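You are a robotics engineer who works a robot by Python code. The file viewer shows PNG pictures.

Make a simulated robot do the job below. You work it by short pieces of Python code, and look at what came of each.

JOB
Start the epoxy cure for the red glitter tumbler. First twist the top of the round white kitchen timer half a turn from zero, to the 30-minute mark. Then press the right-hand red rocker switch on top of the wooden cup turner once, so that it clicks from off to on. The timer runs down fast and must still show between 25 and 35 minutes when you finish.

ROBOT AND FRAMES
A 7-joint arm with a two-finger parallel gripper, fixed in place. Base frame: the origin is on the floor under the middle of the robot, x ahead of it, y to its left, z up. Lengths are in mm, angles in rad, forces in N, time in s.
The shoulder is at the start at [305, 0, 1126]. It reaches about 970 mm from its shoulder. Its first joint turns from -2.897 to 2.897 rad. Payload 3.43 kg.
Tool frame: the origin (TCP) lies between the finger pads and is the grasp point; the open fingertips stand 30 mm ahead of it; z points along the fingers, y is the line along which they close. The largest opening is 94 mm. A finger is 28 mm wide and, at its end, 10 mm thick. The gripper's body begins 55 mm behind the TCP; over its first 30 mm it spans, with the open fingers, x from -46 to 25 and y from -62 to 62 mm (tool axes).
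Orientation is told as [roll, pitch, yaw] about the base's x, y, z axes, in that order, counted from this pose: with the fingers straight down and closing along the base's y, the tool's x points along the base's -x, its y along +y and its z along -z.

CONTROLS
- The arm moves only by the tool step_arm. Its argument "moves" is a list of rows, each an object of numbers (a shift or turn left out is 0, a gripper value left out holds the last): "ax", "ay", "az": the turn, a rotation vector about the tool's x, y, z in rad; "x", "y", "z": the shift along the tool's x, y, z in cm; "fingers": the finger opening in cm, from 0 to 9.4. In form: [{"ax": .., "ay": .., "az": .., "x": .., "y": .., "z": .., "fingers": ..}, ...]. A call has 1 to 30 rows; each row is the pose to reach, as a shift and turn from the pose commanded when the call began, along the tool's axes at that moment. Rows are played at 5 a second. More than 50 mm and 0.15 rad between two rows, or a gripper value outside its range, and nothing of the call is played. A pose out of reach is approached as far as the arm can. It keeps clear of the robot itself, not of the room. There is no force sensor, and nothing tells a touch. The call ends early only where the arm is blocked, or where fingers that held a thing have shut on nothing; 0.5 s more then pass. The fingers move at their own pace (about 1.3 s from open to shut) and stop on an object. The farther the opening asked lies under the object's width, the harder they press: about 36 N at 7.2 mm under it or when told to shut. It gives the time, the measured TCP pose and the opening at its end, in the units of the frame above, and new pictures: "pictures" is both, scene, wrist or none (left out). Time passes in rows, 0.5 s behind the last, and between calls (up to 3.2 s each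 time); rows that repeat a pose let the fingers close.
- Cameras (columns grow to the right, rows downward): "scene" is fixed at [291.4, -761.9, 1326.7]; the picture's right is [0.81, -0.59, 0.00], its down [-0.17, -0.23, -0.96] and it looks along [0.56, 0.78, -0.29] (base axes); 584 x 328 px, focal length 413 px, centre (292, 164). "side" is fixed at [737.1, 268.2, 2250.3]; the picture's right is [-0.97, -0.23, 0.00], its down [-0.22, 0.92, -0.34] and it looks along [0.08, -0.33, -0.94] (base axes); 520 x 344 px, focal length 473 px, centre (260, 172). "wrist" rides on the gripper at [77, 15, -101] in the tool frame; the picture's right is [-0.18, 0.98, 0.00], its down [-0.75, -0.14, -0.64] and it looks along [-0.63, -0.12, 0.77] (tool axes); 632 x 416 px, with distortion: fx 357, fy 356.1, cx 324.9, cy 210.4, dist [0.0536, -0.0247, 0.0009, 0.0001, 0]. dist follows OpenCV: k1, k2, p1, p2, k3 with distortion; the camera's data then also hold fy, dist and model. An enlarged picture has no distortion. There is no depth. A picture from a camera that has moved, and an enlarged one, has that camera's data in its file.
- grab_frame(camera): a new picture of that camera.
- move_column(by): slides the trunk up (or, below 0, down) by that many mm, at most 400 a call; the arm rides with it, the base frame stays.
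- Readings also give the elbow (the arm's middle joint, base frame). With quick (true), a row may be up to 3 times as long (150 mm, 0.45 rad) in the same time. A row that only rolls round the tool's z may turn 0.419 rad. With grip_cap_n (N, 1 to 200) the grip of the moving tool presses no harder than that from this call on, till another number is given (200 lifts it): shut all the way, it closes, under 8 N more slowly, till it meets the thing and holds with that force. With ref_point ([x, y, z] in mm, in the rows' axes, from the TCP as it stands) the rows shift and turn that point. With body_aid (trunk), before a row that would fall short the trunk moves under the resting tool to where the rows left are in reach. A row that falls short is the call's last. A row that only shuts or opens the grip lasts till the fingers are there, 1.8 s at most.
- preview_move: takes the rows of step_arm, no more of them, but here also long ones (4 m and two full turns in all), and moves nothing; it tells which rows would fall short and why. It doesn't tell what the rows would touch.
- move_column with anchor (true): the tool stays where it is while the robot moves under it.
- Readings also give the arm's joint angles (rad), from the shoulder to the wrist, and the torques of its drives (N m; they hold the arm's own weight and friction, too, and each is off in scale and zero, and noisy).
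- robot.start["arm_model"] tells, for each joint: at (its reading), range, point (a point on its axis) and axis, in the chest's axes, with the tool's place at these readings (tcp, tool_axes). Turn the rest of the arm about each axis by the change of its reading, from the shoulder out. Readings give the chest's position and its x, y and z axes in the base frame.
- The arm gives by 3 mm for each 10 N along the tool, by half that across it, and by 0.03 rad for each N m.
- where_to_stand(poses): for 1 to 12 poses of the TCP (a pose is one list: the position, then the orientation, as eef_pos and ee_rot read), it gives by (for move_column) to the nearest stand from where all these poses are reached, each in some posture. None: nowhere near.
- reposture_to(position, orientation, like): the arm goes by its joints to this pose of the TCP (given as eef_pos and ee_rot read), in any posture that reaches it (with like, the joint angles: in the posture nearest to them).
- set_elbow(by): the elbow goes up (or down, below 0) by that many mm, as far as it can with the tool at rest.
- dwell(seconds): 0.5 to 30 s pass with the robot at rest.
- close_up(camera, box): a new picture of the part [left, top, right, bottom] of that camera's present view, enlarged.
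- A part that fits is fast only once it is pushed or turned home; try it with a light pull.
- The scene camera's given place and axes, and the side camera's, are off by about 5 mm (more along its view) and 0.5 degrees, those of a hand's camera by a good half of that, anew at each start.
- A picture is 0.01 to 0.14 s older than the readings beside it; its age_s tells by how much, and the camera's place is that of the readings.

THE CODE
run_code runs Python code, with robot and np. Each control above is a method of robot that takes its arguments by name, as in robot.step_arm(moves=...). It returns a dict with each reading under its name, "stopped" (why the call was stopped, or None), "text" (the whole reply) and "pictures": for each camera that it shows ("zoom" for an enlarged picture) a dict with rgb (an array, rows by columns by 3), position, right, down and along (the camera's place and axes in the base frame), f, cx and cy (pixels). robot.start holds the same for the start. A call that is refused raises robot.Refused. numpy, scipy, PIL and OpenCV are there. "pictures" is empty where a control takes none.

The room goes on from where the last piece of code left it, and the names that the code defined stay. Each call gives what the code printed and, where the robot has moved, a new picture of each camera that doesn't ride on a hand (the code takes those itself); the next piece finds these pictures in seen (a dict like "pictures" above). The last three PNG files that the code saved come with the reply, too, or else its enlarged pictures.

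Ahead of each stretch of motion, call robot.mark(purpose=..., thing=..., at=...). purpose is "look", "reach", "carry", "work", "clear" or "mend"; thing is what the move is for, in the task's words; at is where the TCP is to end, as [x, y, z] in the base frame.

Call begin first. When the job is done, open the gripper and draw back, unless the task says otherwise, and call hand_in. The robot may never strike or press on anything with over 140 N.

Request:
begin()

```text
The code runs in /workdir/runs/start0.
time_s: 0.0
eef_pos: [543.1, -207.3, 1309.6]
ee_rot: [0.0, 0.002, 0.0]
grip_width: 94.2
joint angles: [-0.342, 2.056, 0.787, 1.923, 0.764, 2.009, 1.168]
joint torques: [0.5, 17.2, -6.9, -5.31, 0.07, 0.05, -0.32]
elbow: [638.4, 86.5, 1338.7]
trunk travel left (down, up): [-241.0, 249.0]
chest position: [306.7, 1.1, 1124.4]
chest axes: [[1.0, -0.0002, -0.0015], [0.0002, 1.0, -0.0001], [0.0015, 0.0001, 1.0]]
at 0 s; pictures: scene, side
```

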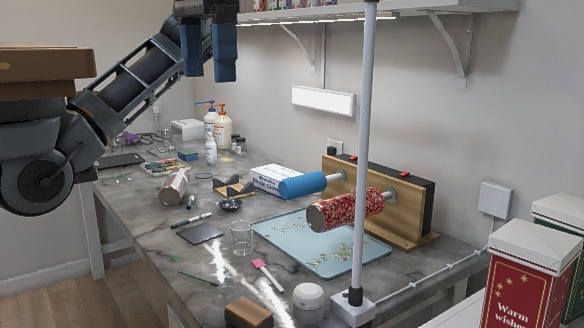

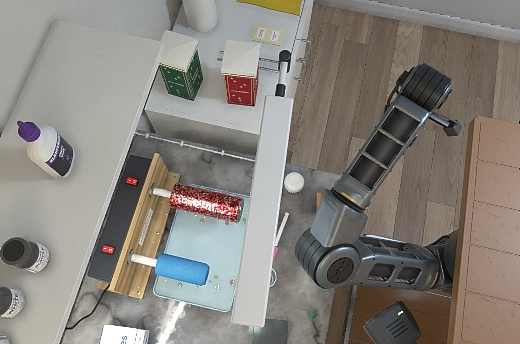

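```python
from PIL import Image
import json
s=robot.start
print({k:(v if k not in('pictures',) else None) for k,v in s.items()})
def sv(p,n,sc=1):
    im=Image.fromarray(np.asarray(p['rgb']).astype('uint8'))
    if sc!=1: im=im.resize((int(im.width*sc),int(im.height*sc)),Image.LANCZOS)
    im.save(n)
def info(p): return {k:v for k,v in p.items() if k!='rgb'}
for k,p in s['pictures'].items(): print(k,info(p))
a=robot.close_up(camera='scene',box=[270,265,370,328]);print(a['text']);za=a['pictures']['zoom'];print(info(za),za['rgb'].shape);sv(za,'a.png')
b=robot.close_up(camera='side',box=[264,160,324,205]);zb=b['pictures']['zoom'];print(info(zb));sv(zb,'b.png')
w=robot.grab_frame(camera='wrist')['pictures']['wrist'];print(info(w));sv(w,'c.png',1.5)
```

```text
{'stopped': None, 'text': 'time_s: 0.0\neef_pos: [543.1, -207.3, 1309.6]\nee_rot: [0.0, 0.002, 0.0]\ngrip_width: 94.2\njoint angles: [-0.342, 2.056, 0.787, 1.923, 0.764, 2.009, 1.168]\njoint torques: [0.5, 17.2, -6.9, -5.31, 0.07, 0.05, -0.32]\nelbow: [638.4, 86.5, 1338.7]\ntrunk travel left (down, up): [-241.0, 249.0]\nchest position: [306.7, 1.1, 1124.4]\nchest axes: [[1.0, -0.0002, -0.0015], [0.0002, 1.0, -0.0001], [0.0015, 0.0001, 1.0]]', 'time_s': 0.0, 'eef_pos': [543.1, -207.3, 1309.6], 'ee_rot': [0.0, 0.002, 0.0], 'grip_width': 94.2, 'joint angles': [-0.342, 2.056, 0.787, 1.923, 0.764, 2.009, 1.168], 'joint torques': [0.5, 17.2, -6.9, -5.31, 0.07, 0.05, -0.32], 'elbow': [638.4, 86.5, 1338.7], 'trunk travel left (down, up)': [-241.0, 249.0], 'chest position': [306.7, 1.1, 1124.4], 'chest axes': [[1.0, -0.0002, -0.0015], [0.0002, 1.0, -0.0001], [0.0015, 0.0001, 1.0]], 'pictures': None, 'arm_model': {'at': [-0.34208, 2.05565, 0.78732, 1.92388, 0.76533, 2.00957, 1.16728], 'range': [[-2.86234, 2.86234], [-1.46608, 2.16421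], [-2.56563, 2.56563], [0.03491, 2.56563], [-2.86234, 2.86234], [-2.00713, 2.00713], [-3.00197, 3.00197]], 'point': [[-1.8, -0.1, 101.3], [-1.7, -0.1, 1.3], [99.0, 35.7, 57.8], [330.9, 89.0, 213.9], [319.7, -5.7, 287.9], [233.1, -207.9, 391.0], [233.2, -207.9, 321.0]], 'axis': [[0.0015, 0.0001, -1.0], [0.3354, -0.9421, 0.0004], [0.8328, 0.2967, 0.4673], [0.5487, -0.5541, -0.626], [-0.3566, -0.8324, 0.4242], [0.9195, -0.3931, 0.0018], [0.0019, -0.0001, -1.0]], 'slides': [False, False, False, False, False, False, False], 'tcp': [233.5, -207.9, 186.0], 'tool_axes': [[-1.0, 0.0004, -0.0019], [0.0004, 1.0, -0.0001], [0.0019, -0.0001, -1.0]]}}
scene {'position': array([ 291.4, -761.9, 1326.7]), 'right': array([ 0.8108, -0.5853,  0.    ]), 'down': array([-0.1669, -0.2312, -0.9585]), 'along': array([ 0.561 ,  0.7772, -0.2851]), 'f': 413.1, 'cx': 292.0, 'cy': 164.0, 'age_s': 0.031}
wrist {'position': array([ 465.9, -192.4, 1409.9]), 'right': array([ 1.854e-01,  9.827e-01, -1.000e-04]), 'down': array([ 0.7538, -0.1421,  0.6416]), 'along': array([ 0.6305, -0.1191, -0.767 ]), 'f': 357.0, 'cx': 324.9, 'cy': 210.4, 'fy': 356.1, 'dist': array([ 0.0536, -0.0247,  0.0009,  0.0001,  0.    ]), 'model': 'radial', 'age_s': 0.021}
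side {'position': array([ 737.1,  268.2, 2250.3]), 'right': array([-0.9724, -0.2333,  0.    ]), 'down': array([-0.2198,  0.9161, -0.3355]), 'along': array([ 0.0783, -0.3262, -0.9421]), 'f': 472.6, 'cx': 260.0, 'cy': 172.0, 'age_s': 0.05}
5.21 times; it has an f, cx and cy of its own
{'position': array([ 291.4, -761.9, 1326.7]), 'right': array([ 0.8108, -0.5853,  0.    ]), 'down': array([-0.1669, -0.2312, -0.9585]), 'along': array([ 0.561 ,  0.7772, -0.2851]), 'f': 2150.9, 'cx': 146.2, 'cy': -525.8, 'age_s': 0.031} (328, 584, 3)
{'position': array([ 737.1,  268.2, 2250.3]), 'right': array([-0.9724, -0.2333,  0.    ]), 'down': array([-0.2198,  0.9161, -0.3355]), 'along': array([ 0.0783, -0.3262, -0.9421]), 'f': 3612.5, 'cx': 0.1, 'cy': 91.7, 'age_s': 0.05}
{'position': array([ 465.9, -192.4, 1409.9]), 'right': array([ 1.854e-01,  9.827e-01, -1.000e-04]), 'down': array([ 0.7538, -0.1421,  0.6416]), 'along': array([ 0.6305, -0.1191, -0.767 ]), 'f': 357.0, 'cx': 324.9, 'cy': 210.4, 'fy': 356.1, 'dist': array([ 0.0536, -0.0247,  0.0009,  0.0001,  0.    ]), 'model': 'radial', 'age_s': 0.021}
at 0 s; pictures: a.png, b.png, c.png
```

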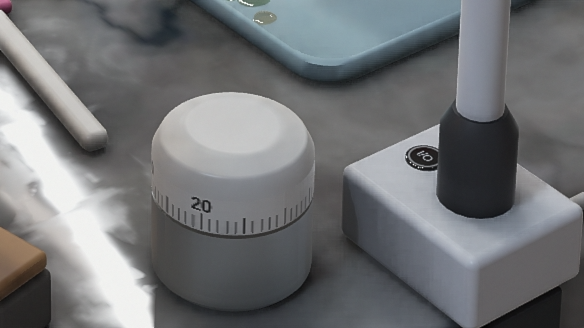

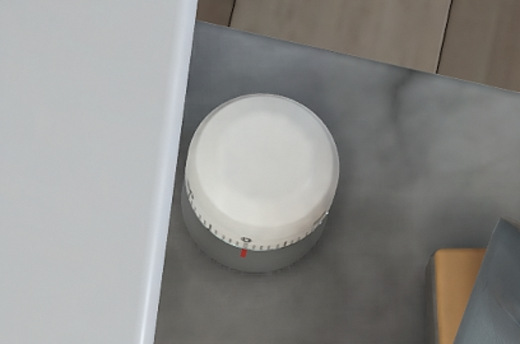

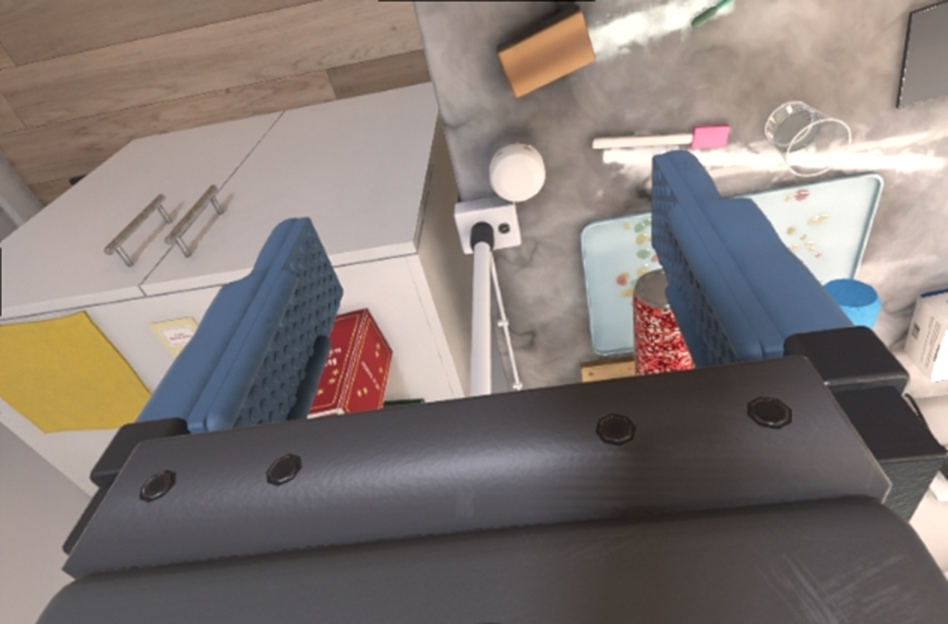

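```python
S=s['pictures']['scene'];D=s['pictures']['side'];W0=w
sv(S,'a.png',2.5);sv(D,'b.png',2.5)
c=robot.close_up(camera='wrist',box=[280,80,410,180]);zw=c['pictures']['zoom'];print(info(zw),zw['rgb'].shape);sv(zw,'c.png',1.5)
```

```text
{'position': array([ 465.9, -192.4, 1409.9]), 'right': array([ 1.854e-01,  9.827e-01, -1.000e-04]), 'down': array([ 0.7538, -0.1421,  0.6416]), 'along': array([ 0.6305, -0.1191, -0.767 ]), 'f': 1487.8, 'cx': 232.7, 'cy': 541.4, 'age_s': 0.021} (415, 632, 3)
at 0 s; pictures: a.png, b.png, c.png
```

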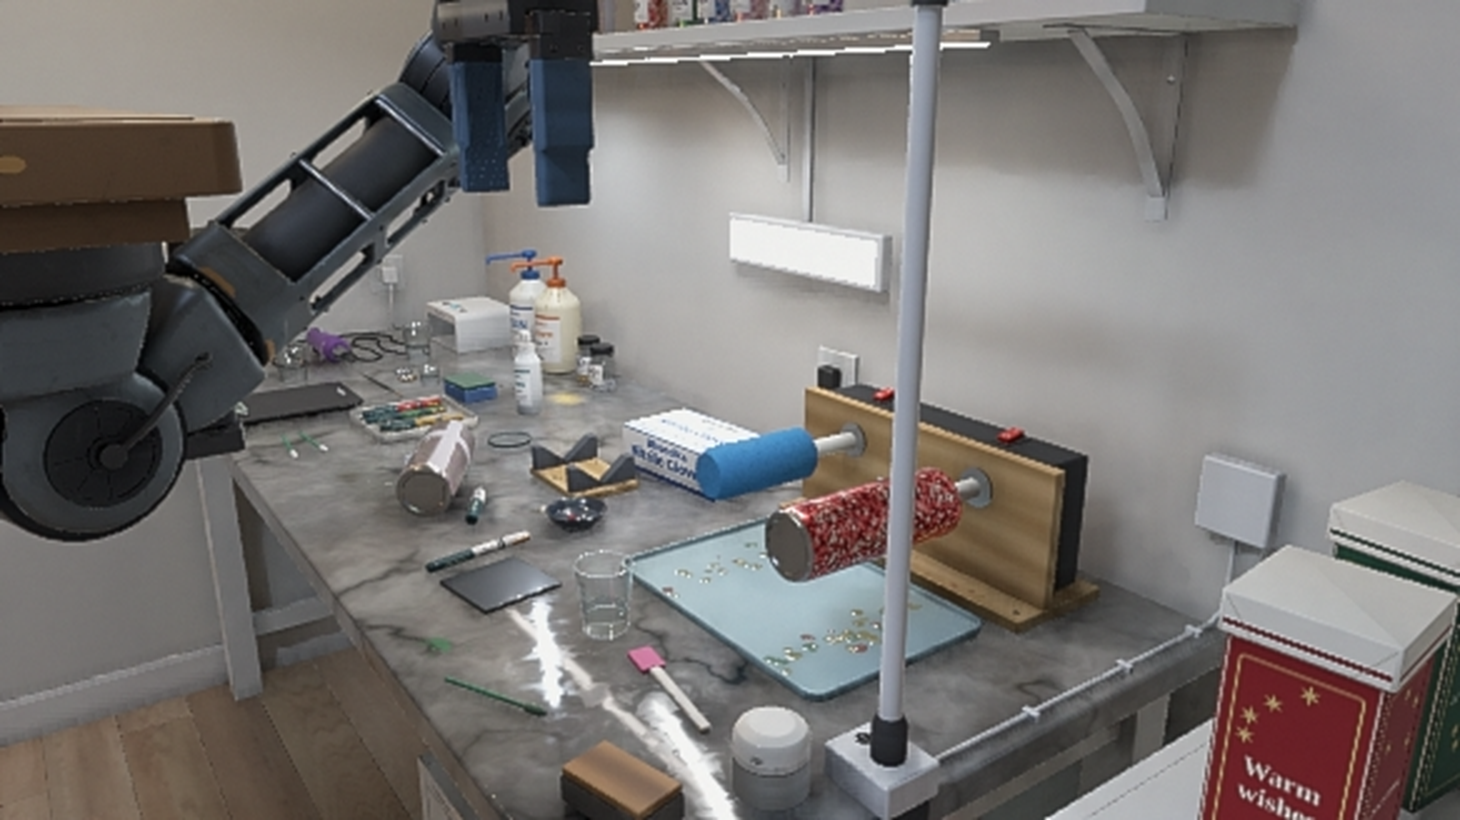

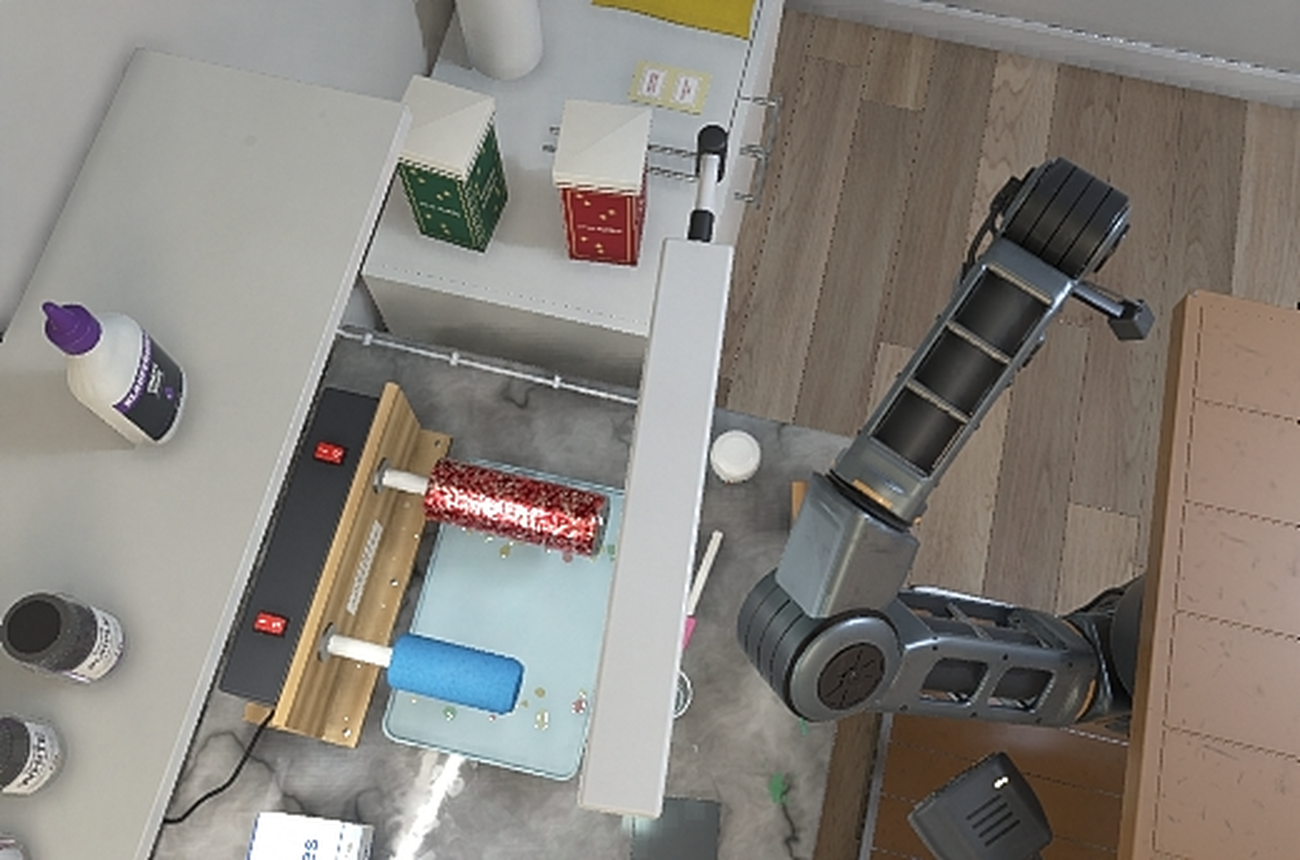

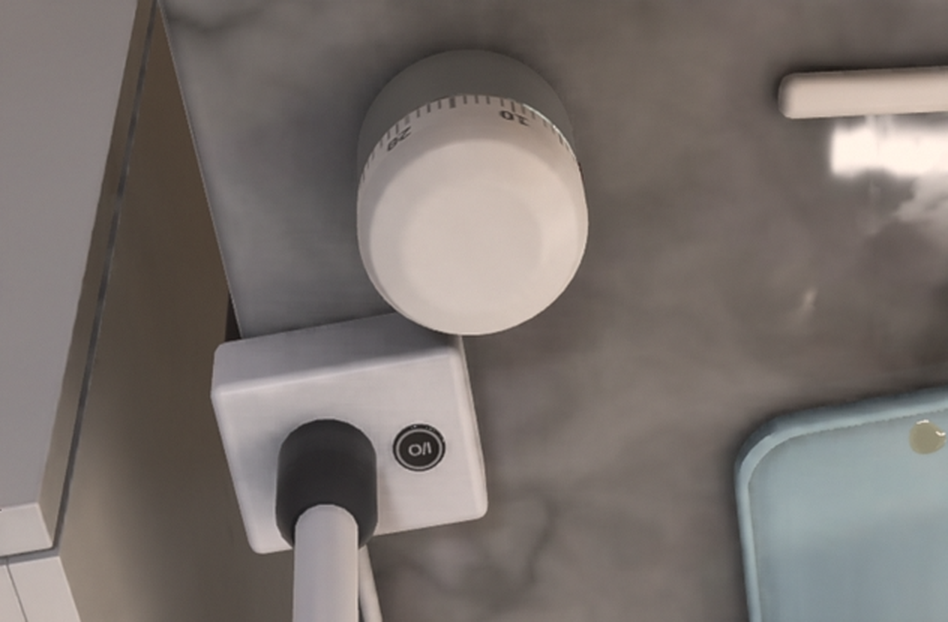

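```python
import cv2
def ray(p,u,v):
    if 'dist' in p and p.get('dist') is not None:
        K=np.array([[p['f'],0,p['cx']],[0,p.get('fy',p['f']),p['cy']],[0,0,1]])
        x,y=cv2.undistortPoints(np.array([[[u,v]]],float),K,np.array(p['dist'],float))[0,0]
    else:
        x=(u-p['cx'])/p['f'];y=(v-p['cy'])/p['f']
    d=np.array(p['along'])+x*np.array(p['right'])+y*np.array(p['down'])
    return np.array(p['position'],float),d/np.linalg.norm(d)
def proj(p,X):
    X=np.atleast_2d(np.array(X,float))-p['position']
    z=X@p['along'];x=X@p['right']/z;y=X@p['down']/z
    if p.get('dist') is not None:
        k1,k2,p1,p2,k3=p['dist'];r2=x*x+y*y;f=1+k1*r2+k2*r2*r2
        x,y=x*f+2*p1*x*y+p2*(r2+2*x*x),y*f+p1*(r2+2*y*y)+2*p2*x*y
    return np.c_[x*p['f']+p['cx'],y*p.get('fy',p['f'])+p['cy']]
def tri(*rs):
    A=np.zeros((3,3));b=np.zeros(3)
    for o,d in rs:
        M=np.eye(3)-np.outer(d,d);A+=M;b+=M@o
    X=np.linalg.solve(A,b)
    return X.round(1),[round(float(np.linalg.norm(np.cross(X-o,d))),1) for o,d in rs]
def onz(r,z):
    o,d=r;return (o+d*(z-o[2])/d[2]).round(1)
print('timer top',tri(ray(za,232,121),ray(zb,263,152),ray(zw,472/1.5,238/1.5)))
print('lamp button',tri(ray(za,424,157),ray(zw,419/1.5,449/1.5)))
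print('spatula end',tri(ray(za,95,137),ray(zw,790/1.5,96/1.5),ray(D,717/2.5,535/2.5)))
print('post collar top',tri(ray(za,480,110),ray(zw,327/1.5,528/1.5)))
print('switch R',tri(ray(S,1011/2.5,434/2.5),ray(D,329/2.5,453/2.5)))
print('switch L',tri(ray(S,884/2.5,394/2.5),ray(D,269/2.5,624/2.5)))
print('tumbler end',tri(ray(S,787/2.5,547/2.5),ray(D,603/2.5,524/2.5)))
a=robot.close_up(camera='scene',box=[375,155,445,195]);zs=a['pictures']['zoom'];sv(zs,'a.png',1.5)
b=robot.close_up(camera='side',box=[105,160,170,203]);zs2=b['pictures']['zoom'];sv(zs2,'b.png',1.5)
b=robot.close_up(camera='side',box=[80,228,145,271]);zs3=b['pictures']['zoom'];sv(zs3,'c.png',1.5)
```

```text
timer top (array([ 735.3, -209.3,  860. ]), [4.3, 8.2, 5.2])
lamp button (array([ 805.5, -235.4,  832.8]), [0.5, 0.5])
spatula end (array([ 736.3, -115.1,  801.4]), [4.1, 4.4, 6.3])
post collar top (array([ 806. , -263.1,  867.9]), [0.1, 0.1])
switch R (array([1189.3,  -58.8,  974.2]), [3.5, 3.5])
switch L (array([1188.8,  142.1,  974.8]), [3.9, 3.9])
tumbler end (array([869. , -63.1, 922.8]), [5.3, 5.3])
at 0 s; pictures: a.png, b.png, c.png
```

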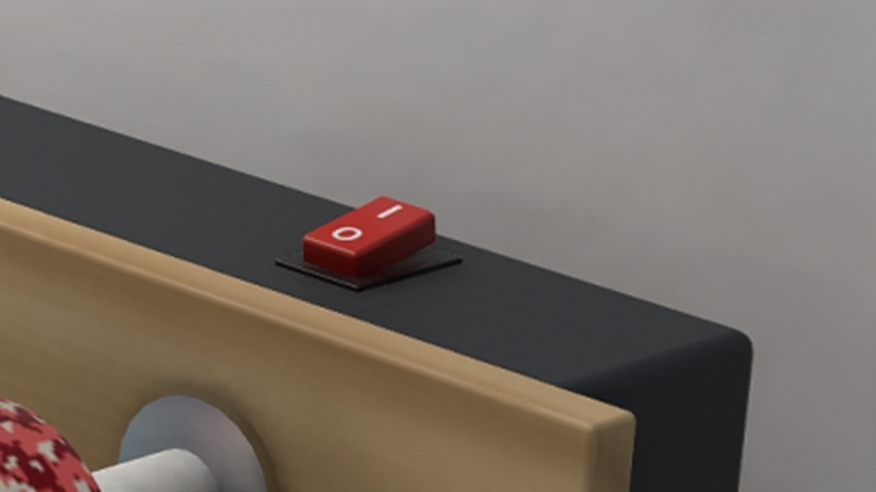

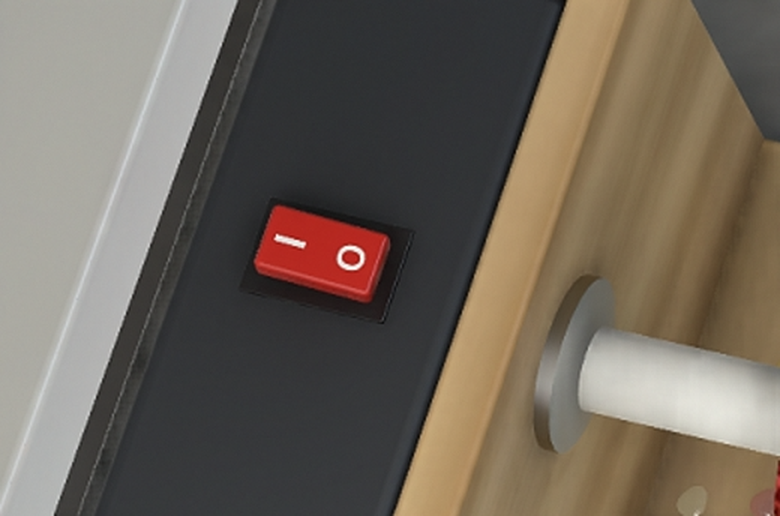

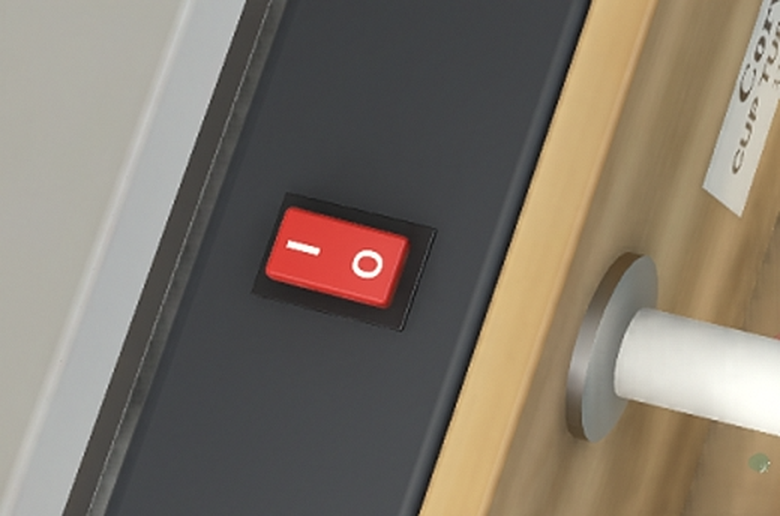

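```python
a=robot.close_up(camera='scene',box=[230,0,530,168]);z1=a['pictures']['zoom'];sv(z1,'a.png',2)
a=robot.close_up(camera='scene',box=[130,0,290,90]);z2=a['pictures']['zoom'];sv(z2,'b.png',2)
b=robot.close_up(camera='side',box=[250,30,480,182]);z3=b['pictures']['zoom'];sv(z3,'c.png',2)
```

```text
at 0 s; pictures: a.png, b.png, c.png
```

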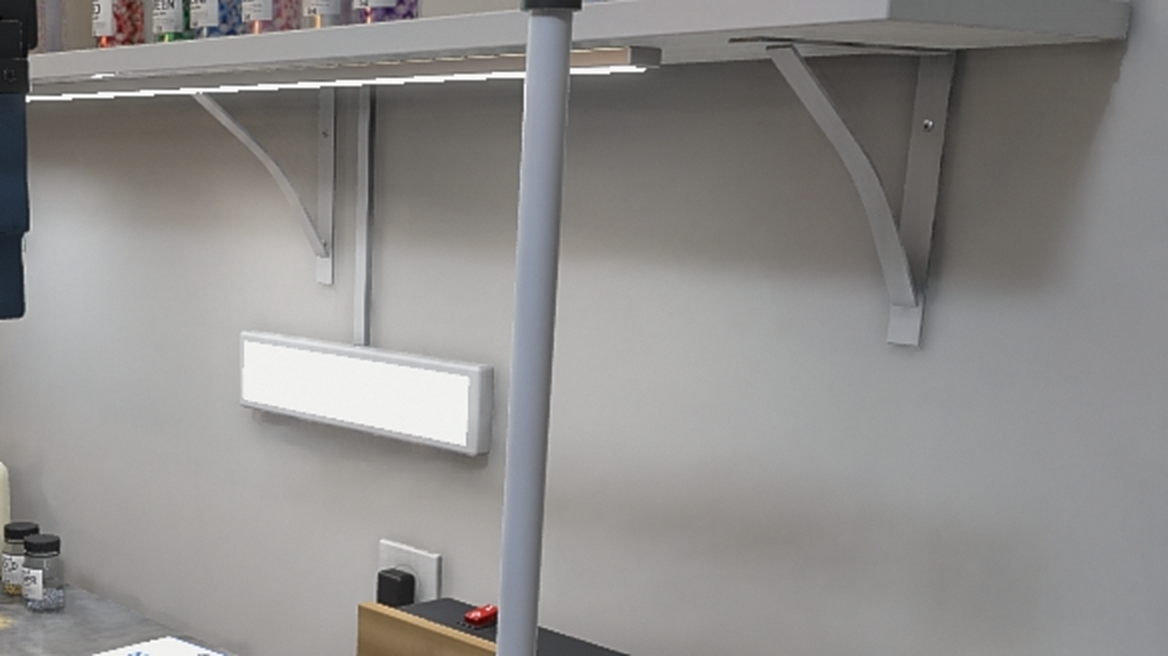

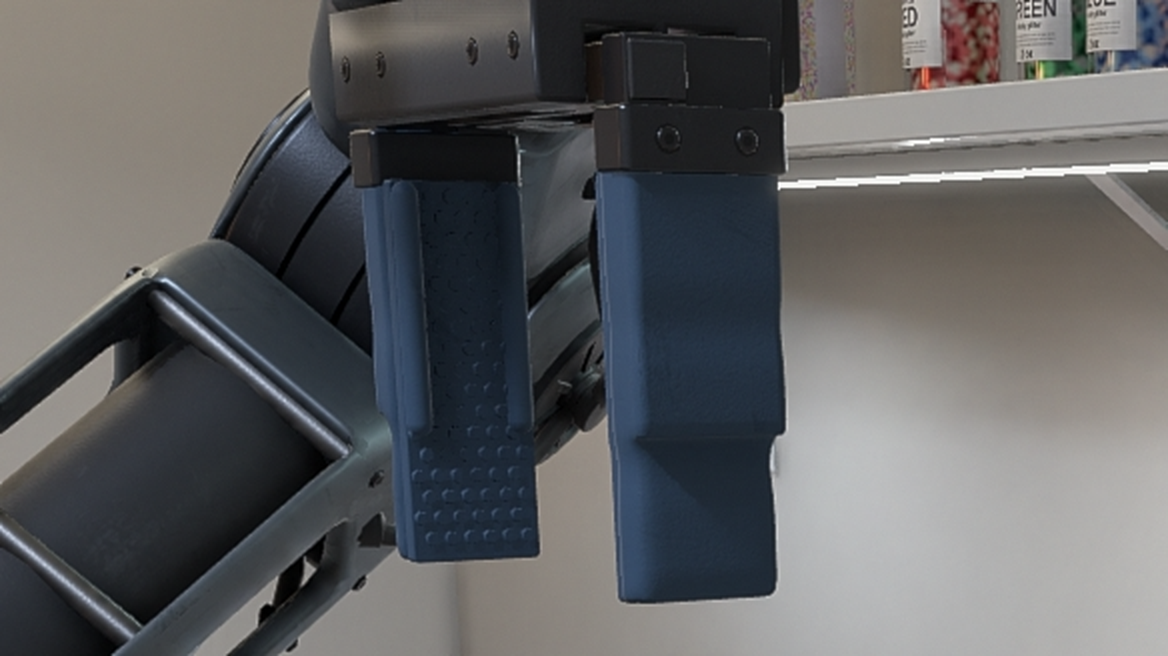

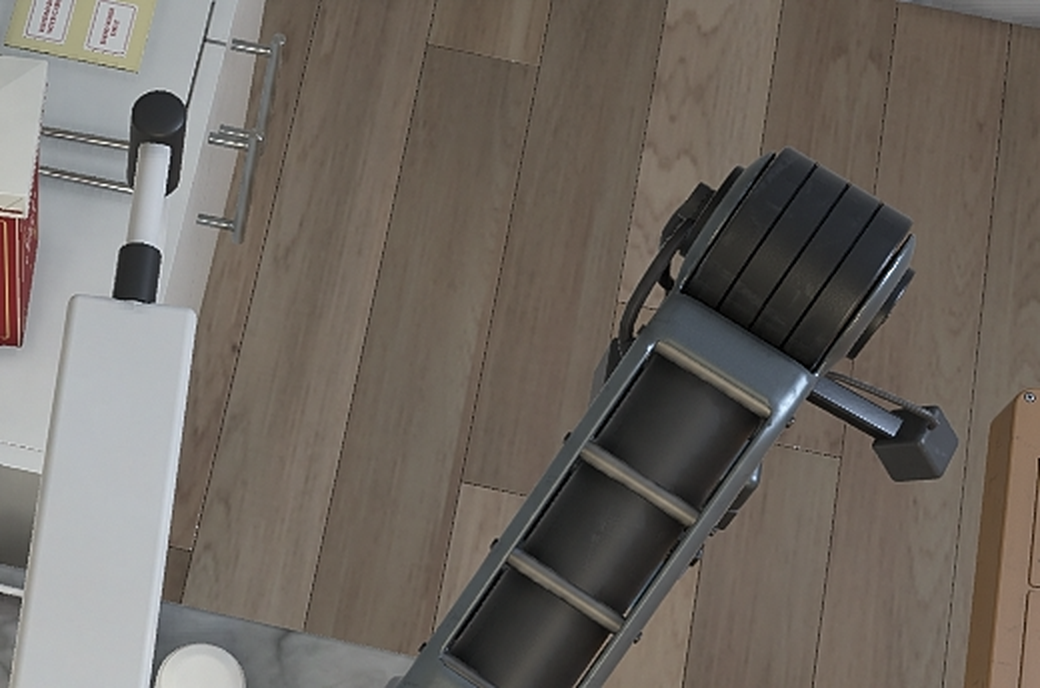

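```python
from scipy.spatial.transform import Rotation as Rot, Slerp
def ony(r,y):
    o,d=r;return (o+d*(y-o[1])/d[1]).round(1)
def onx(r,x):
    o,d=r;return (o+d*(x-o[0])/d[0]).round(1)
print('post top',ony(ray(z3,159/2,112/2),-263))
print('post upper collar',onx(ray(z1,552/2,8/2),806))
print('shelf corner',tri(ray(z1,888/2,-8/2),ray(D,405/2.5,103/2.5)))
print('shelf wall corner',tri(ray(z1,1130/2,5/2),ray(D,138/2.5,47/2.5)))
for uv in [(665,238),(735,245),(580,803),(662,812)]: print('bar',onz(ray(D,uv[0]/2.5,uv[1]/2.5),1440))
R0=np.diag([-1.,1,-1])
def Rm(rpy): return Rot.from_euler('xyz',rpy).as_matrix()@R0
def rpy(R): return Rot.from_matrix(R@R0.T).as_euler('xyz')
am=s['arm_model']
def fk(q,chest=np.array(s['chest position']),cax=np.array(s['chest axes'])):
    T=np.eye(4);pts=[]
    for i in range(7):
        p=np.array(am['point'][i]);a=np.array(am['axis'][i]);a=a/np.linalg.norm(a)
        pts.append(T[:3,:3]@p+T[:3,3])
        R=Rot.from_rotvec(a*(q[i]-am['at'][i])).as_matrix()
        M=np.eye(4);M[:3,:3]=R;M[:3,3]=p-R@p
        T=T@M
    tcp=T[:3,:3]@np.array(am['tcp'])+T[:3,3];Rt=T[:3,:3]@np.array(am['tool_axes']).T
    C=cax.T
    return C@tcp+chest,C@Rt,np.array(pts)@C.T+chest
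print(fk(s['joint angles']))
def rows_from(p0,Rc,poses,fingers=None):
    out=[]
    for i,(p,R) in enumerate(poses):
        d=Rc.T@(np.array(p)-p0)/10;rv=Rot.from_matrix(Rc.T@R).as_rotvec()
        r=dict(x=float(d[0]),y=float(d[1]),z=float(d[2]),ax=float(rv[0]),ay=float(rv[1]),az=float(rv[2]))
        if fingers is not None and fingers[i] is not None: r['fingers']=float(fingers[i])
        out.append(r)
    return out
Pc=np.array(s['eef_pos']);Rc=Rm(s['ee_rot'])
ps=[([735,-209,950],Rm([0,0,1.12])),([735,-209,870],Rm([0,0,1.12])),([735,-209,870],Rm([0,0,0])),([735,-209,870],Rm([0,0,-1.0])),([735,-209,870],Rm([0,0,-2.1]))]
r=robot.preview_move(moves=rows_from(Pc,Rc,ps));print(r)
```

```text
post top [ 813.2 -263.  1444.3]
post upper collar [ 806.  -265.8 1386.3]
shelf corner (array([1069.6, -249.9, 1411.8]), [6.1, 6.1])
shelf wall corner (array([1306. , -250.5, 1416.2]), [3.5, 3.5])
bar [ 829.9 -168.2 1440. ]
bar [ 776.  -174.9 1440. ]
bar [ 788.5  250.3 1440. ]
bar [ 735.1  243.2 1440. ]
(array([ 540.18882538, -206.93199464, 1310.39227325]), array([[-1.00000131e+00,  1.56219934e-03, -9.94447045e-04],
       [ 1.56311876e-03,  9.99998499e-01, -8.82308100e-04],
       [ 9.93127462e-04, -8.84320315e-04, -1.00000206e+00]]), array([[ 3.05051930e+02,  1.01049000e+00,  1.22570271e+03],
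       [ 3.05001929e+02,  1.00047400e+00,  1.12570256e+03],
       [ 4.05778115e+02,  3.67713090e+01,  1.18208536e+03],
       [ 6.37868974e+02,  9.00106195e+01,  1.33792279e+03],
       [ 6.26796222e+02, -4.63655389e+00,  1.41200954e+03],
       [ 5.40382168e+02, -2.06771585e+02,  1.51539274e+03],
       [ 5.40279560e+02, -2.06826332e+02,  1.44539269e+03]]))
{'stopped': None, 'text': 'would fall short: row 5 (row 5: joint 7 at its end (1 is at the shoulder); short by 1.0 mm and 0.698 rad; another posture of the arm reaches the last pose; with body_aid the robot looks for a place from which the rows are in reach)', 'would fall short': 'row 5 (row 5: joint 7 at its end (1 is at the shoulder); short by 1.0 mm and 0.698 rad; another posture of the arm reaches the last pose; with body_aid the robot looks for a place from which the rows are in reach)', 'pictures': {}}
at 0 s; pictures: scene, side
```

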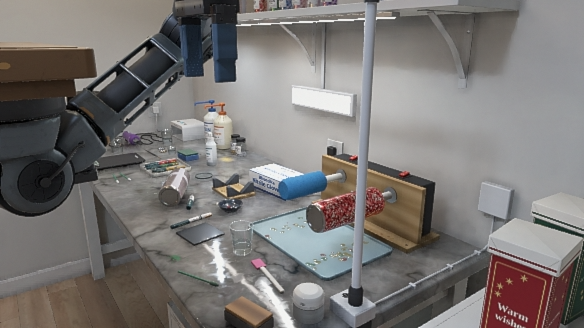

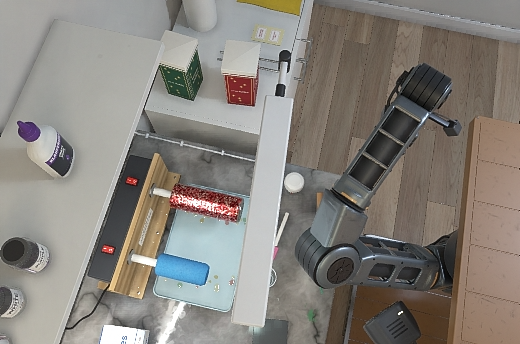

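```python
from scipy.optimize import least_squares
lo=np.array(am['range'])[:,0];hi=np.array(am['range'])[:,1]
def ik(p,R,q0,ez=None,chest=np.array(s['chest position']),wq=0.0):
    def f(q):
        t,Rt,pts=fk(q,chest)
        e=list(t-p)+list(200*Rot.from_matrix(R.T@Rt).as_rotvec())
        if ez is not None: e.append(0.05*(pts[3,2]-ez))
        return np.r_[e,wq*(q-q0)]
    r=least_squares(f,np.clip(q0,lo+1e-3,hi-1e-3),bounds=(lo,hi))
    return r.x,np.linalg.norm(r.fun[:6])
q0=np.array(s['joint angles'])
# min-norm tracking
def interp(a,b,n):
    sl=Slerp([0,1],Rot.from_matrix([a[1],b[1]]))
    return [(np.array(a[0])+(np.array(b[0])-np.array(a[0]))*t,sl(t).as_matrix()) for t in np.linspace(0,1,n+1)[1:]]
q=q0.copy()
for p,R in interp((Pc,Rc),([735,-209,870],Rm([0,0,1.8])),10):
    q,e=ik(p,R,q,wq=0.5);print(p.round(),q.round(2),round(e,1),fk(q)[2][3].round())
qg=q.copy()
for ez in [1000,1100,1150,1200,1250,1300,1350,1400]:
    q,e=ik(np.array([735,-209,870]),Rm([0,0,0]),np.r_[qg[:6],1.5],ez);print(ez,q.round(2),round(e,1),fk(q)[2][3].round())
for tilt in [35,40,45,50,55,60]:
    R=Rm([0,-np.radians(tilt),0]);p=np.array([1198,-59,972])-30*R[:,2]
    q,e=ik(p,R,np.r_[qg[:6],1.0],1200);print(tilt,R[:,2].round(2),q.round(2),round(e,1),fk(q)[2][3].round())
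```

```text
[ 562. -207. 1266.] [-0.4   2.01  0.87  2.    0.83  1.93  1.05] 0.0 [ 643.  109. 1321.]
[ 581. -208. 1222.] [-0.44  1.98  0.97  2.06  0.9   1.85  0.93] 0.0 [ 645.  125. 1306.]
[ 601. -208. 1178.] [-0.47  1.95  1.07  2.11  0.98  1.77  0.8 ] 0.0 [ 648.  136. 1291.]
[ 620. -208. 1134.] [-0.49  1.92  1.17  2.14  1.06  1.69  0.66] 0.0 [ 652.  144. 1276.]
[ 639. -208. 1090.] [-0.5   1.88  1.28  2.16  1.15  1.62  0.52] 0.0 [ 657.  149. 1260.]
[ 658. -208. 1046.] [-0.5   1.85  1.39  2.16  1.24  1.56  0.38] 0.0 [ 663.  151. 1242.]
[ 677. -208. 1002.] [-0.49  1.8   1.5   2.14  1.34  1.51  0.23] 0.0 [ 669.  150. 1221.]
[ 697. -209.  958.] [-0.48  1.75  1.59  2.11  1.43  1.46  0.08] 0.0 [ 675.  148. 1197.]
[ 716. -209.  914.] [-0.46  1.7   1.68  2.06  1.51  1.42 -0.06] 0.0 [ 680.  145. 1172.]
[ 735. -209.  870.] [-0.45  1.63  1.75  1.99  1.59  1.38 -0.2 ] 0.0 [ 685.  140. 1144.]
1000 [-0.46  1.24  1.45  1.99  1.83  1.81  1.66] 0.0 [ 665.  135. 1000.]
1100 [-0.46  1.52  1.66  1.99  1.66  1.51  1.61] 0.0 [ 682.  145. 1100.]
1150 [-0.44  1.65  1.77  1.99  1.58  1.36  1.6 ] 0.0 [ 685.  139. 1150.]
1200 [-0.41  1.79  1.88  1.99  1.49  1.2   1.61] 0.0 [ 683.  124. 1200.]
1250 [-0.35  1.93  2.01  1.99  1.39  1.04  1.63] 0.0 [ 677.   99. 1250.]
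1300 [-0.26  2.07  2.18  1.99  1.25  0.86  1.69] 0.0 [ 665.   62. 1300.]
1350 [-0.17  2.16  2.32  1.99  1.14  0.73  1.76] 0.0 [ 654.   32. 1329.]
1400 [-0.17  2.16  2.32  1.99  1.14  0.73  1.76] 0.0 [ 654.   32. 1329.]
35 [ 0.57  0.   -0.82] [-0.02  1.77  2.57  0.38  0.71  0.85  2.89] 0.4 [ 706.  -13. 1174.]
40 [ 0.64  0.   -0.77] [-0.14  1.82  2.33  0.66  1.12  0.71  2.64] 0.0 [ 702.   29. 1200.]
45 [ 0.71  0.   -0.71] [-0.23  1.81  2.17  0.81  1.47  0.66  2.41] 0.0 [ 698.   60. 1200.]
50 [ 0.77  0.   -0.64] [-0.28  1.81  2.13  0.92  1.72  0.61  2.2 ] 0.0 [ 695.   79. 1200.]
55 [ 0.82  0.   -0.57] [-0.31  1.81  2.13  1.01  1.96  0.56  1.97] 0.0 [ 693.   91. 1200.]
60 [ 0.87  0.   -0.5 ] [-0.33  1.81  2.16  1.08  2.21  0.54  1.73] 0.0 [ 691.   98. 1200.]
at 0 s; pictures: none, as the robot has not moved
```

```python
zt=robot.close_up(camera='scene',box=[260,273,358,328])['pictures']['zoom'];sv(zt,'a.png',2.5);print(info(zt))
zl=robot.close_up(camera='scene',box=[300,273,398,328])['pictures']['zoom'];sv(zl,'b.png',2.5);print(info(zl))
zw2=robot.close_up(camera='wrist',box=[275,92,395,171])['pictures']['zoom'];sv(zw2,'c.png',2.5);print(info(zw2))
```

```text
{'position': array([ 291.4, -761.9, 1326.7]), 'right': array([ 0.8108, -0.5853,  0.    ]), 'down': array([-0.1669, -0.2312, -0.9585]), 'along': array([ 0.561 ,  0.7772, -0.2851]), 'f': 2462.0, 'cx': 190.7, 'cy': -649.3, 'age_s': 0.031}
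{'position': array([ 291.4, -761.9, 1326.7]), 'right': array([ 0.8108, -0.5853,  0.    ]), 'down': array([-0.1669, -0.2312, -0.9585]), 'along': array([ 0.561 ,  0.7772, -0.2851]), 'f': 2462.0, 'cx': -47.7, 'cy': -649.3, 'age_s': 0.031}
{'position': array([ 465.9, -192.4, 1409.9]), 'right': array([ 1.854e-01,  9.827e-01, -1.000e-04]), 'down': array([ 0.7538, -0.1421,  0.6416]), 'along': array([ 0.6305, -0.1191, -0.767 ]), 'f': 1882.0, 'cx': 262.8, 'cy': 622.6, 'age_s': 0.021}
at 0 s; pictures: a.png, b.png, c.png
```

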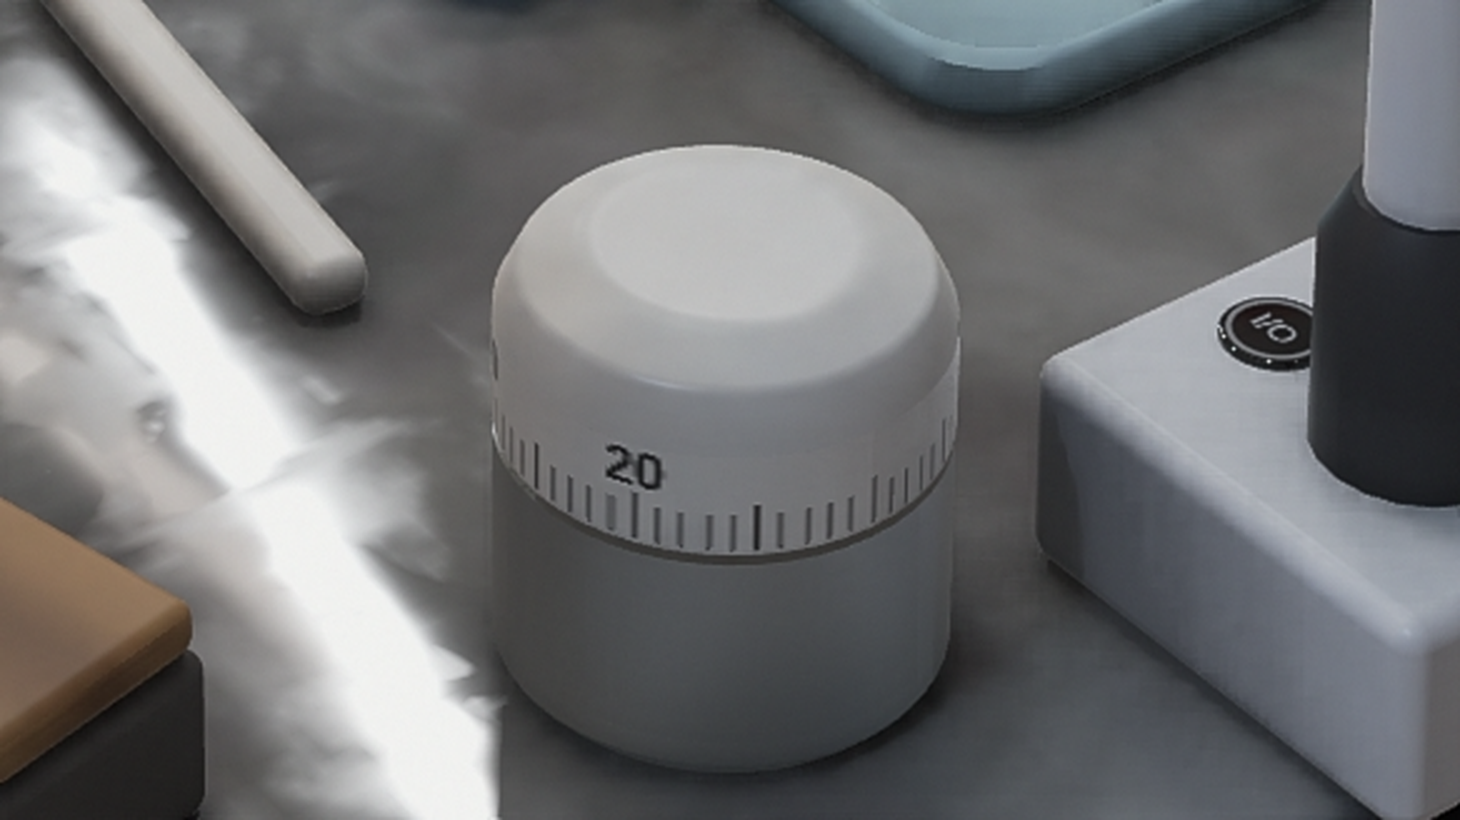

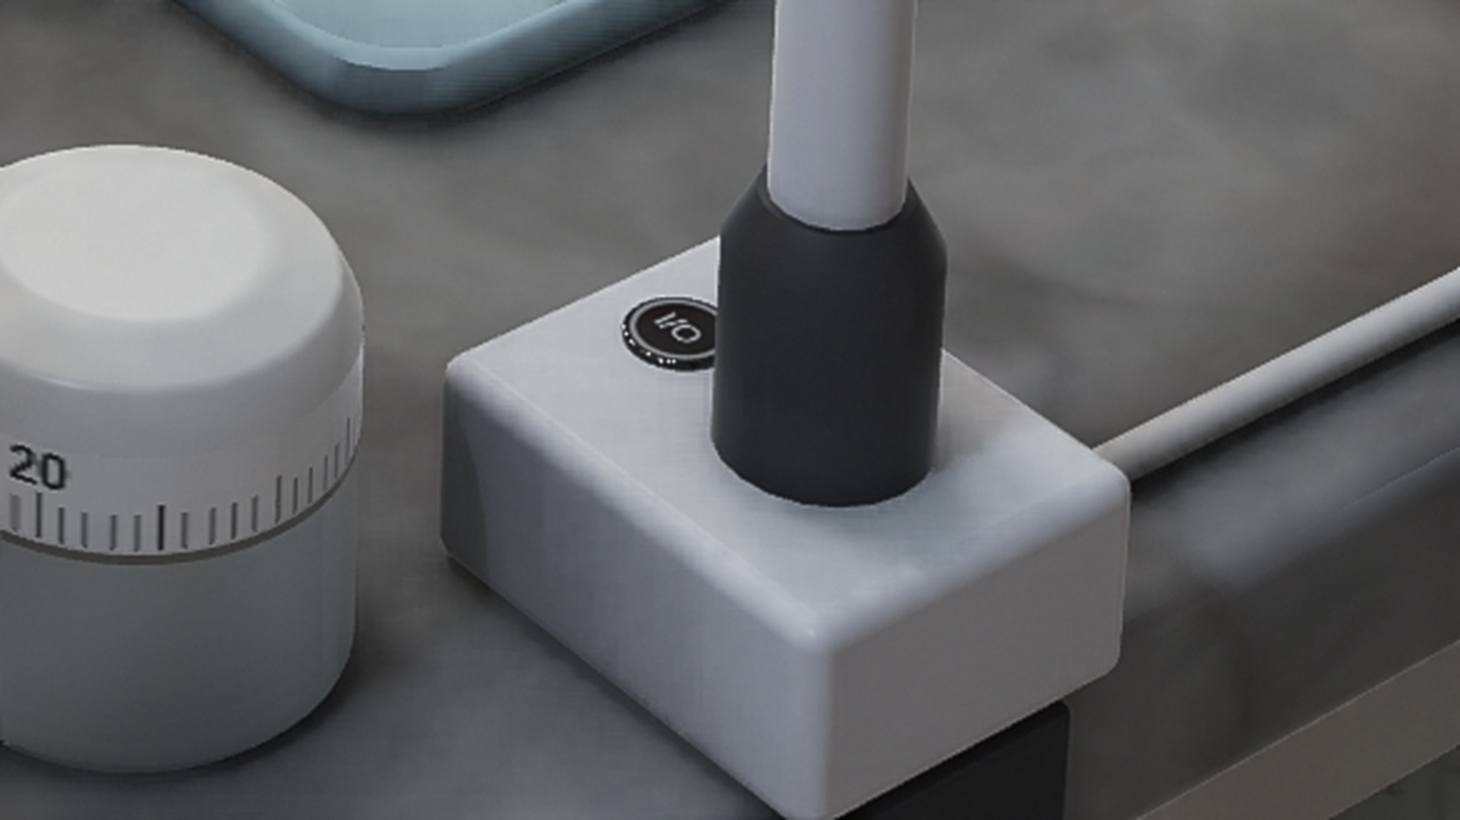

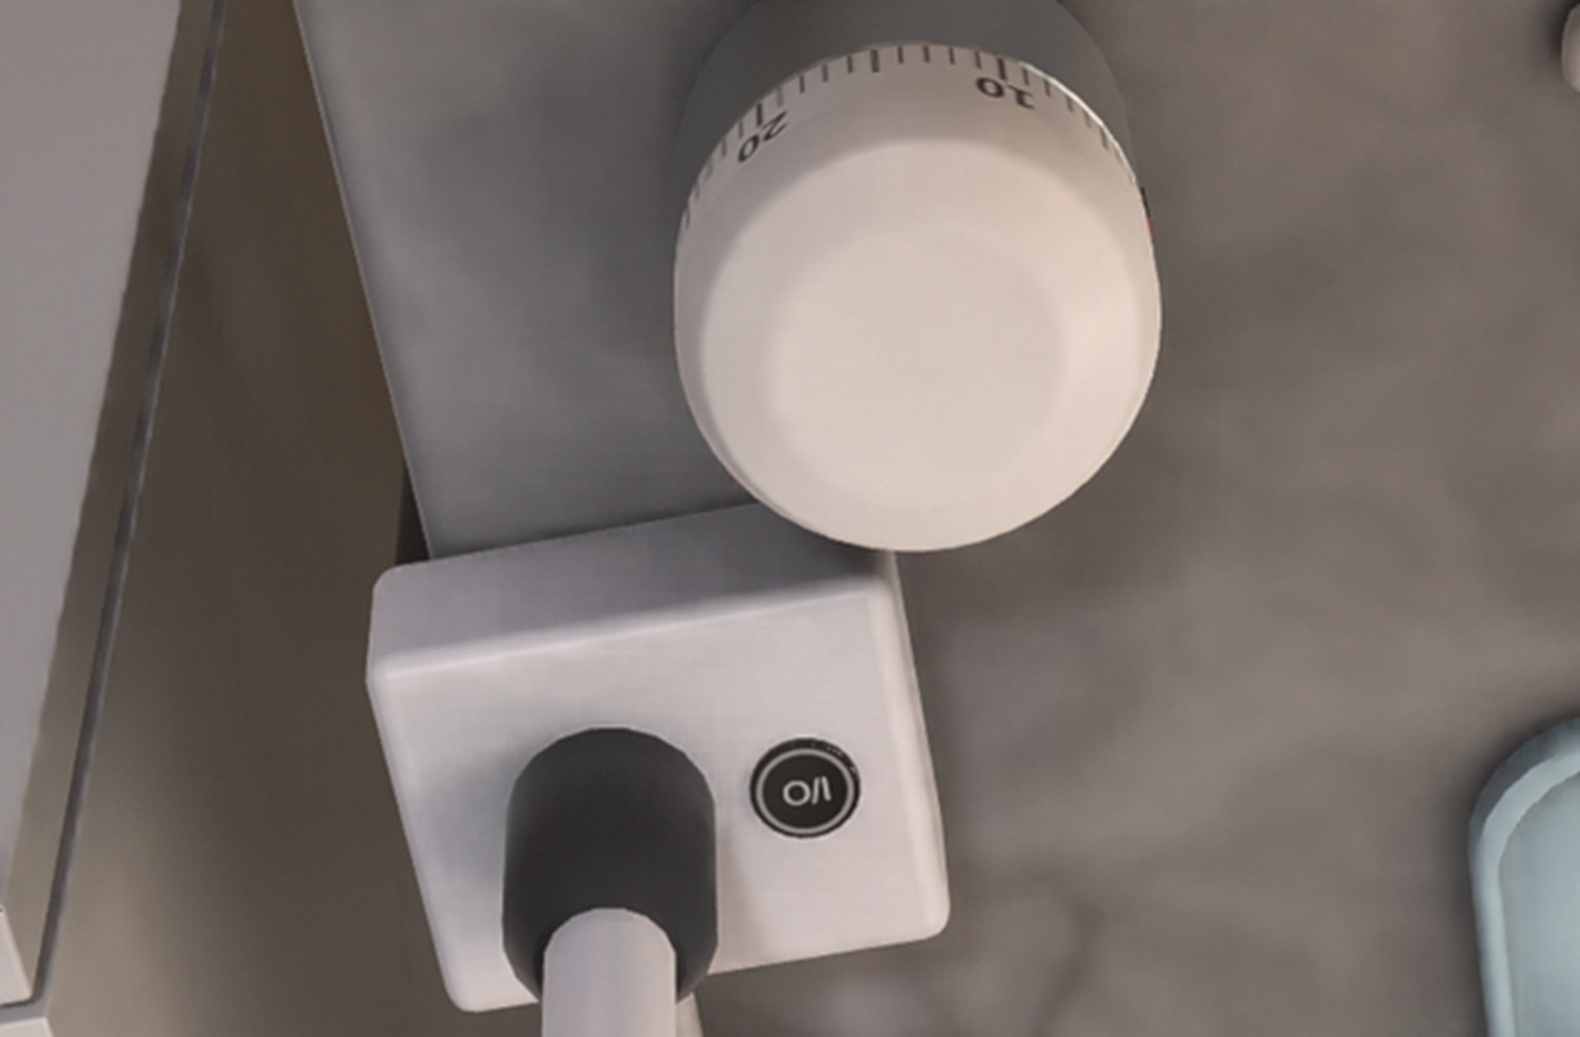

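```python
k=2.5
def R2(p,u,v,k=2.5): return ray(p,u/k,v/k)
print('tick20 bottom',tri(R2(zt,636,538),R2(zw2,756,103)))
print('tick15 bottom',tri(R2(zt,537,487),R2(zw2,875,50)))
print('num20',tri(R2(zt,634,468),R2(zw2,762,138)))
print('button',tri(R2(zl,676,327),R2(zw2,805,792)))
print('corner near',tri(R2(zl,812,635),R2(zw2,388,677)))
print('corner +y',tri(R2(zl,460,365),R2(zw2,880,595)))
print('corner +x',tri(R2(zl,1115,478),R2(zw2,465,997)))
print('post',tri(R2(zl,837,187),R2(zw2,608,975)))
seam_s=[(500,452),(537,493),(590,528),(650,548),(720,555),(790,549),(860,530),(915,498),(945,465)]
seam_w=[(700,175),(756,100),(810,64),(875,45),(925,41),(1003,56),(1075,100),(1115,145)]
def circ_res(par,data):
    x,y,z,r=par;res=[]
    for rr in data:
        o,d=rr;P=o+d*(z-o[2])/d[2];res.append(np.hypot(P[0]-x,P[1]-y)-r)
    return res
data=[R2(zt,*p) for p in seam_s]+[R2(zw2,*p) for p in seam_w]
f=least_squares(circ_res,[735,-209,830,30],args=(data,));print(f.x,f.fun.round(1))
cx,cy,cz,cr=f.x
def zfit(pts,cam,r=None):
    data=[R2(cam,*p) for p in pts]
    g=least_squares(lambda a:circ_res([cx,cy,a[0],a[1] if r is None else r],data),[840,28]);return g.x.round(1),g.fun.round(1)
print('bottom',zfit([(520,690),(600,748),(720,773),(840,750),(925,692)],zt))
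print('shoulder',zfit([(515,285),(560,345),(640,380),(720,390),(820,378),(900,335),(938,275),(720,146)],zt))
print('top',zfit([(592,240),(650,303),(725,320),(810,300),(860,240)],zt))
print('side:',onz(ray(zb,263,153),858), onz(ray(zb,244,253),cz-5))
```

```text
tick20 bottom (array([ 704.4, -224.8,  836.3]), [0.1, 0.1])
tick15 bottom (array([ 700.3, -208.9,  836.4]), [0.1, 0.1])
num20 (array([ 704.6, -224.2,  846.4]), [0.3, 0.3])
button (array([ 805.5, -235.3,  833.3]), [0.4, 0.4])
corner near (array([ 779. , -289.6,  828.7]), [0.7, 0.7])
corner +y (array([ 779.4, -220.5,  829.4]), [0.1, 0.1])
corner +x (array([ 832.7, -290.3,  829.6]), [0.1, 0.1])
post (array([ 806.7, -263.4,  869.8]), [0.9, 0.9])
[ 730.72606335 -209.00497026  835.34752046   30.537121  ] [ 0.3 -0.1  0.2  0.3 -0.  -0.4 -0.2  0.   0.4 -0.3  0.   0.2 -0.1 -0.
 -0.1 -0.2 -0. ]
bottom (array([802.2,  30. ]), array([ 0.1,  0.2,  0.2, -0.5, -0. ]))
shoulder (array([857.8,  27.8]), array([ 0.2,  0.5,  0.3, -0.1, -0.3, -0.7,  0.2, -0.1]))
top (array([817.4,  58.5]), array([ 10.2,  -6.5, -11.2,  -4.5,  12. ]))
side: [ 742.7 -213.1  858. ] [ 741.3 -178.4  830.3]
at 0 s; pictures: none, as the robot has not moved
```

```python
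def ease(n,a=0.25):
    t=np.linspace(0,1,2001);v=np.minimum(1,np.minimum(t/a,(1-t)/a));c=np.cumsum(v);c=(c-c[0])/(c[-1]-c[0])
    return np.interp(np.linspace(0,1,n+1)[1:],t,c)
def bez(P,t):
    P=[np.array(p,float) for p in P]
    while len(P)>1: P=[a+(b-a)*t for a,b in zip(P[:-1],P[1:])]
    return P[0]
def chk(p0,Rc,poses):
    L=[(p0,Rc)]+list(poses)
    return max(np.linalg.norm(np.array(b[0])-a[0]) for a,b in zip(L[:-1],L[1:])),max(Rot.from_matrix(a[1].T@b[1]).magnitude() for a,b in zip(L[:-1],L[1:]))
H=np.array([716,-205,935.])
poses=[(bez([Pc,[660,-203,1120],H],t),Rm([0,0.002*(1-t),2.0*t])) for t in ease(19)]
print(chk(Pc,Rc,poses))
rows=rows_from(Pc,Rc,poses)
print(robot.preview_move(moves=rows+rows_from(Pc,Rc,[([731,-209,869],Rm([0,0,y])) for y in (2,1,0,-1,-1.33)]))['text'])
robot.mark(purpose='reach',thing='top of the round white kitchen timer',at=[731,-209,869])
r=robot.step_arm(moves=rows,pictures='both');print(r['text'])
W1=r['pictures']['wrist'];sv(W1,'a.png',2)
zh=robot.close_up(camera='scene',box=[180,150,440,328])['pictures']['zoom'];sv(zh,'b.png',2.5)
```

```text
(np.float64(30.197262418369988), 0.14035094725317093)
every row is in reach
time_s: 4.7
eef_pos: [714.0, -205.7, 936.2]
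ee_rot: [0.005, 0.002, 1.999]
grip_width: 94.2
joint angles: [-0.483, 1.641, 1.574, 2.068, 1.51, 1.531, -0.443]
joint torques: [0.56, 22.06, -10.45, -0.31, 0.15, 0.1, -0.36]
elbow: [680.2, 153.7, 1152.1]
joints allow a turn about the tool's z of: [3.316, -2.618]
trunk travel left (down, up): [-241.0, 249.0]
chest position: [306.2, 0.4, 1124.5]
chest axes: [[1.0, 0.0, -0.0016], [0.0, 1.0, -0.0002], [0.0016, 0.0002, 1.0]]
at 5 s; pictures: scene, side, a.png, b.png
```

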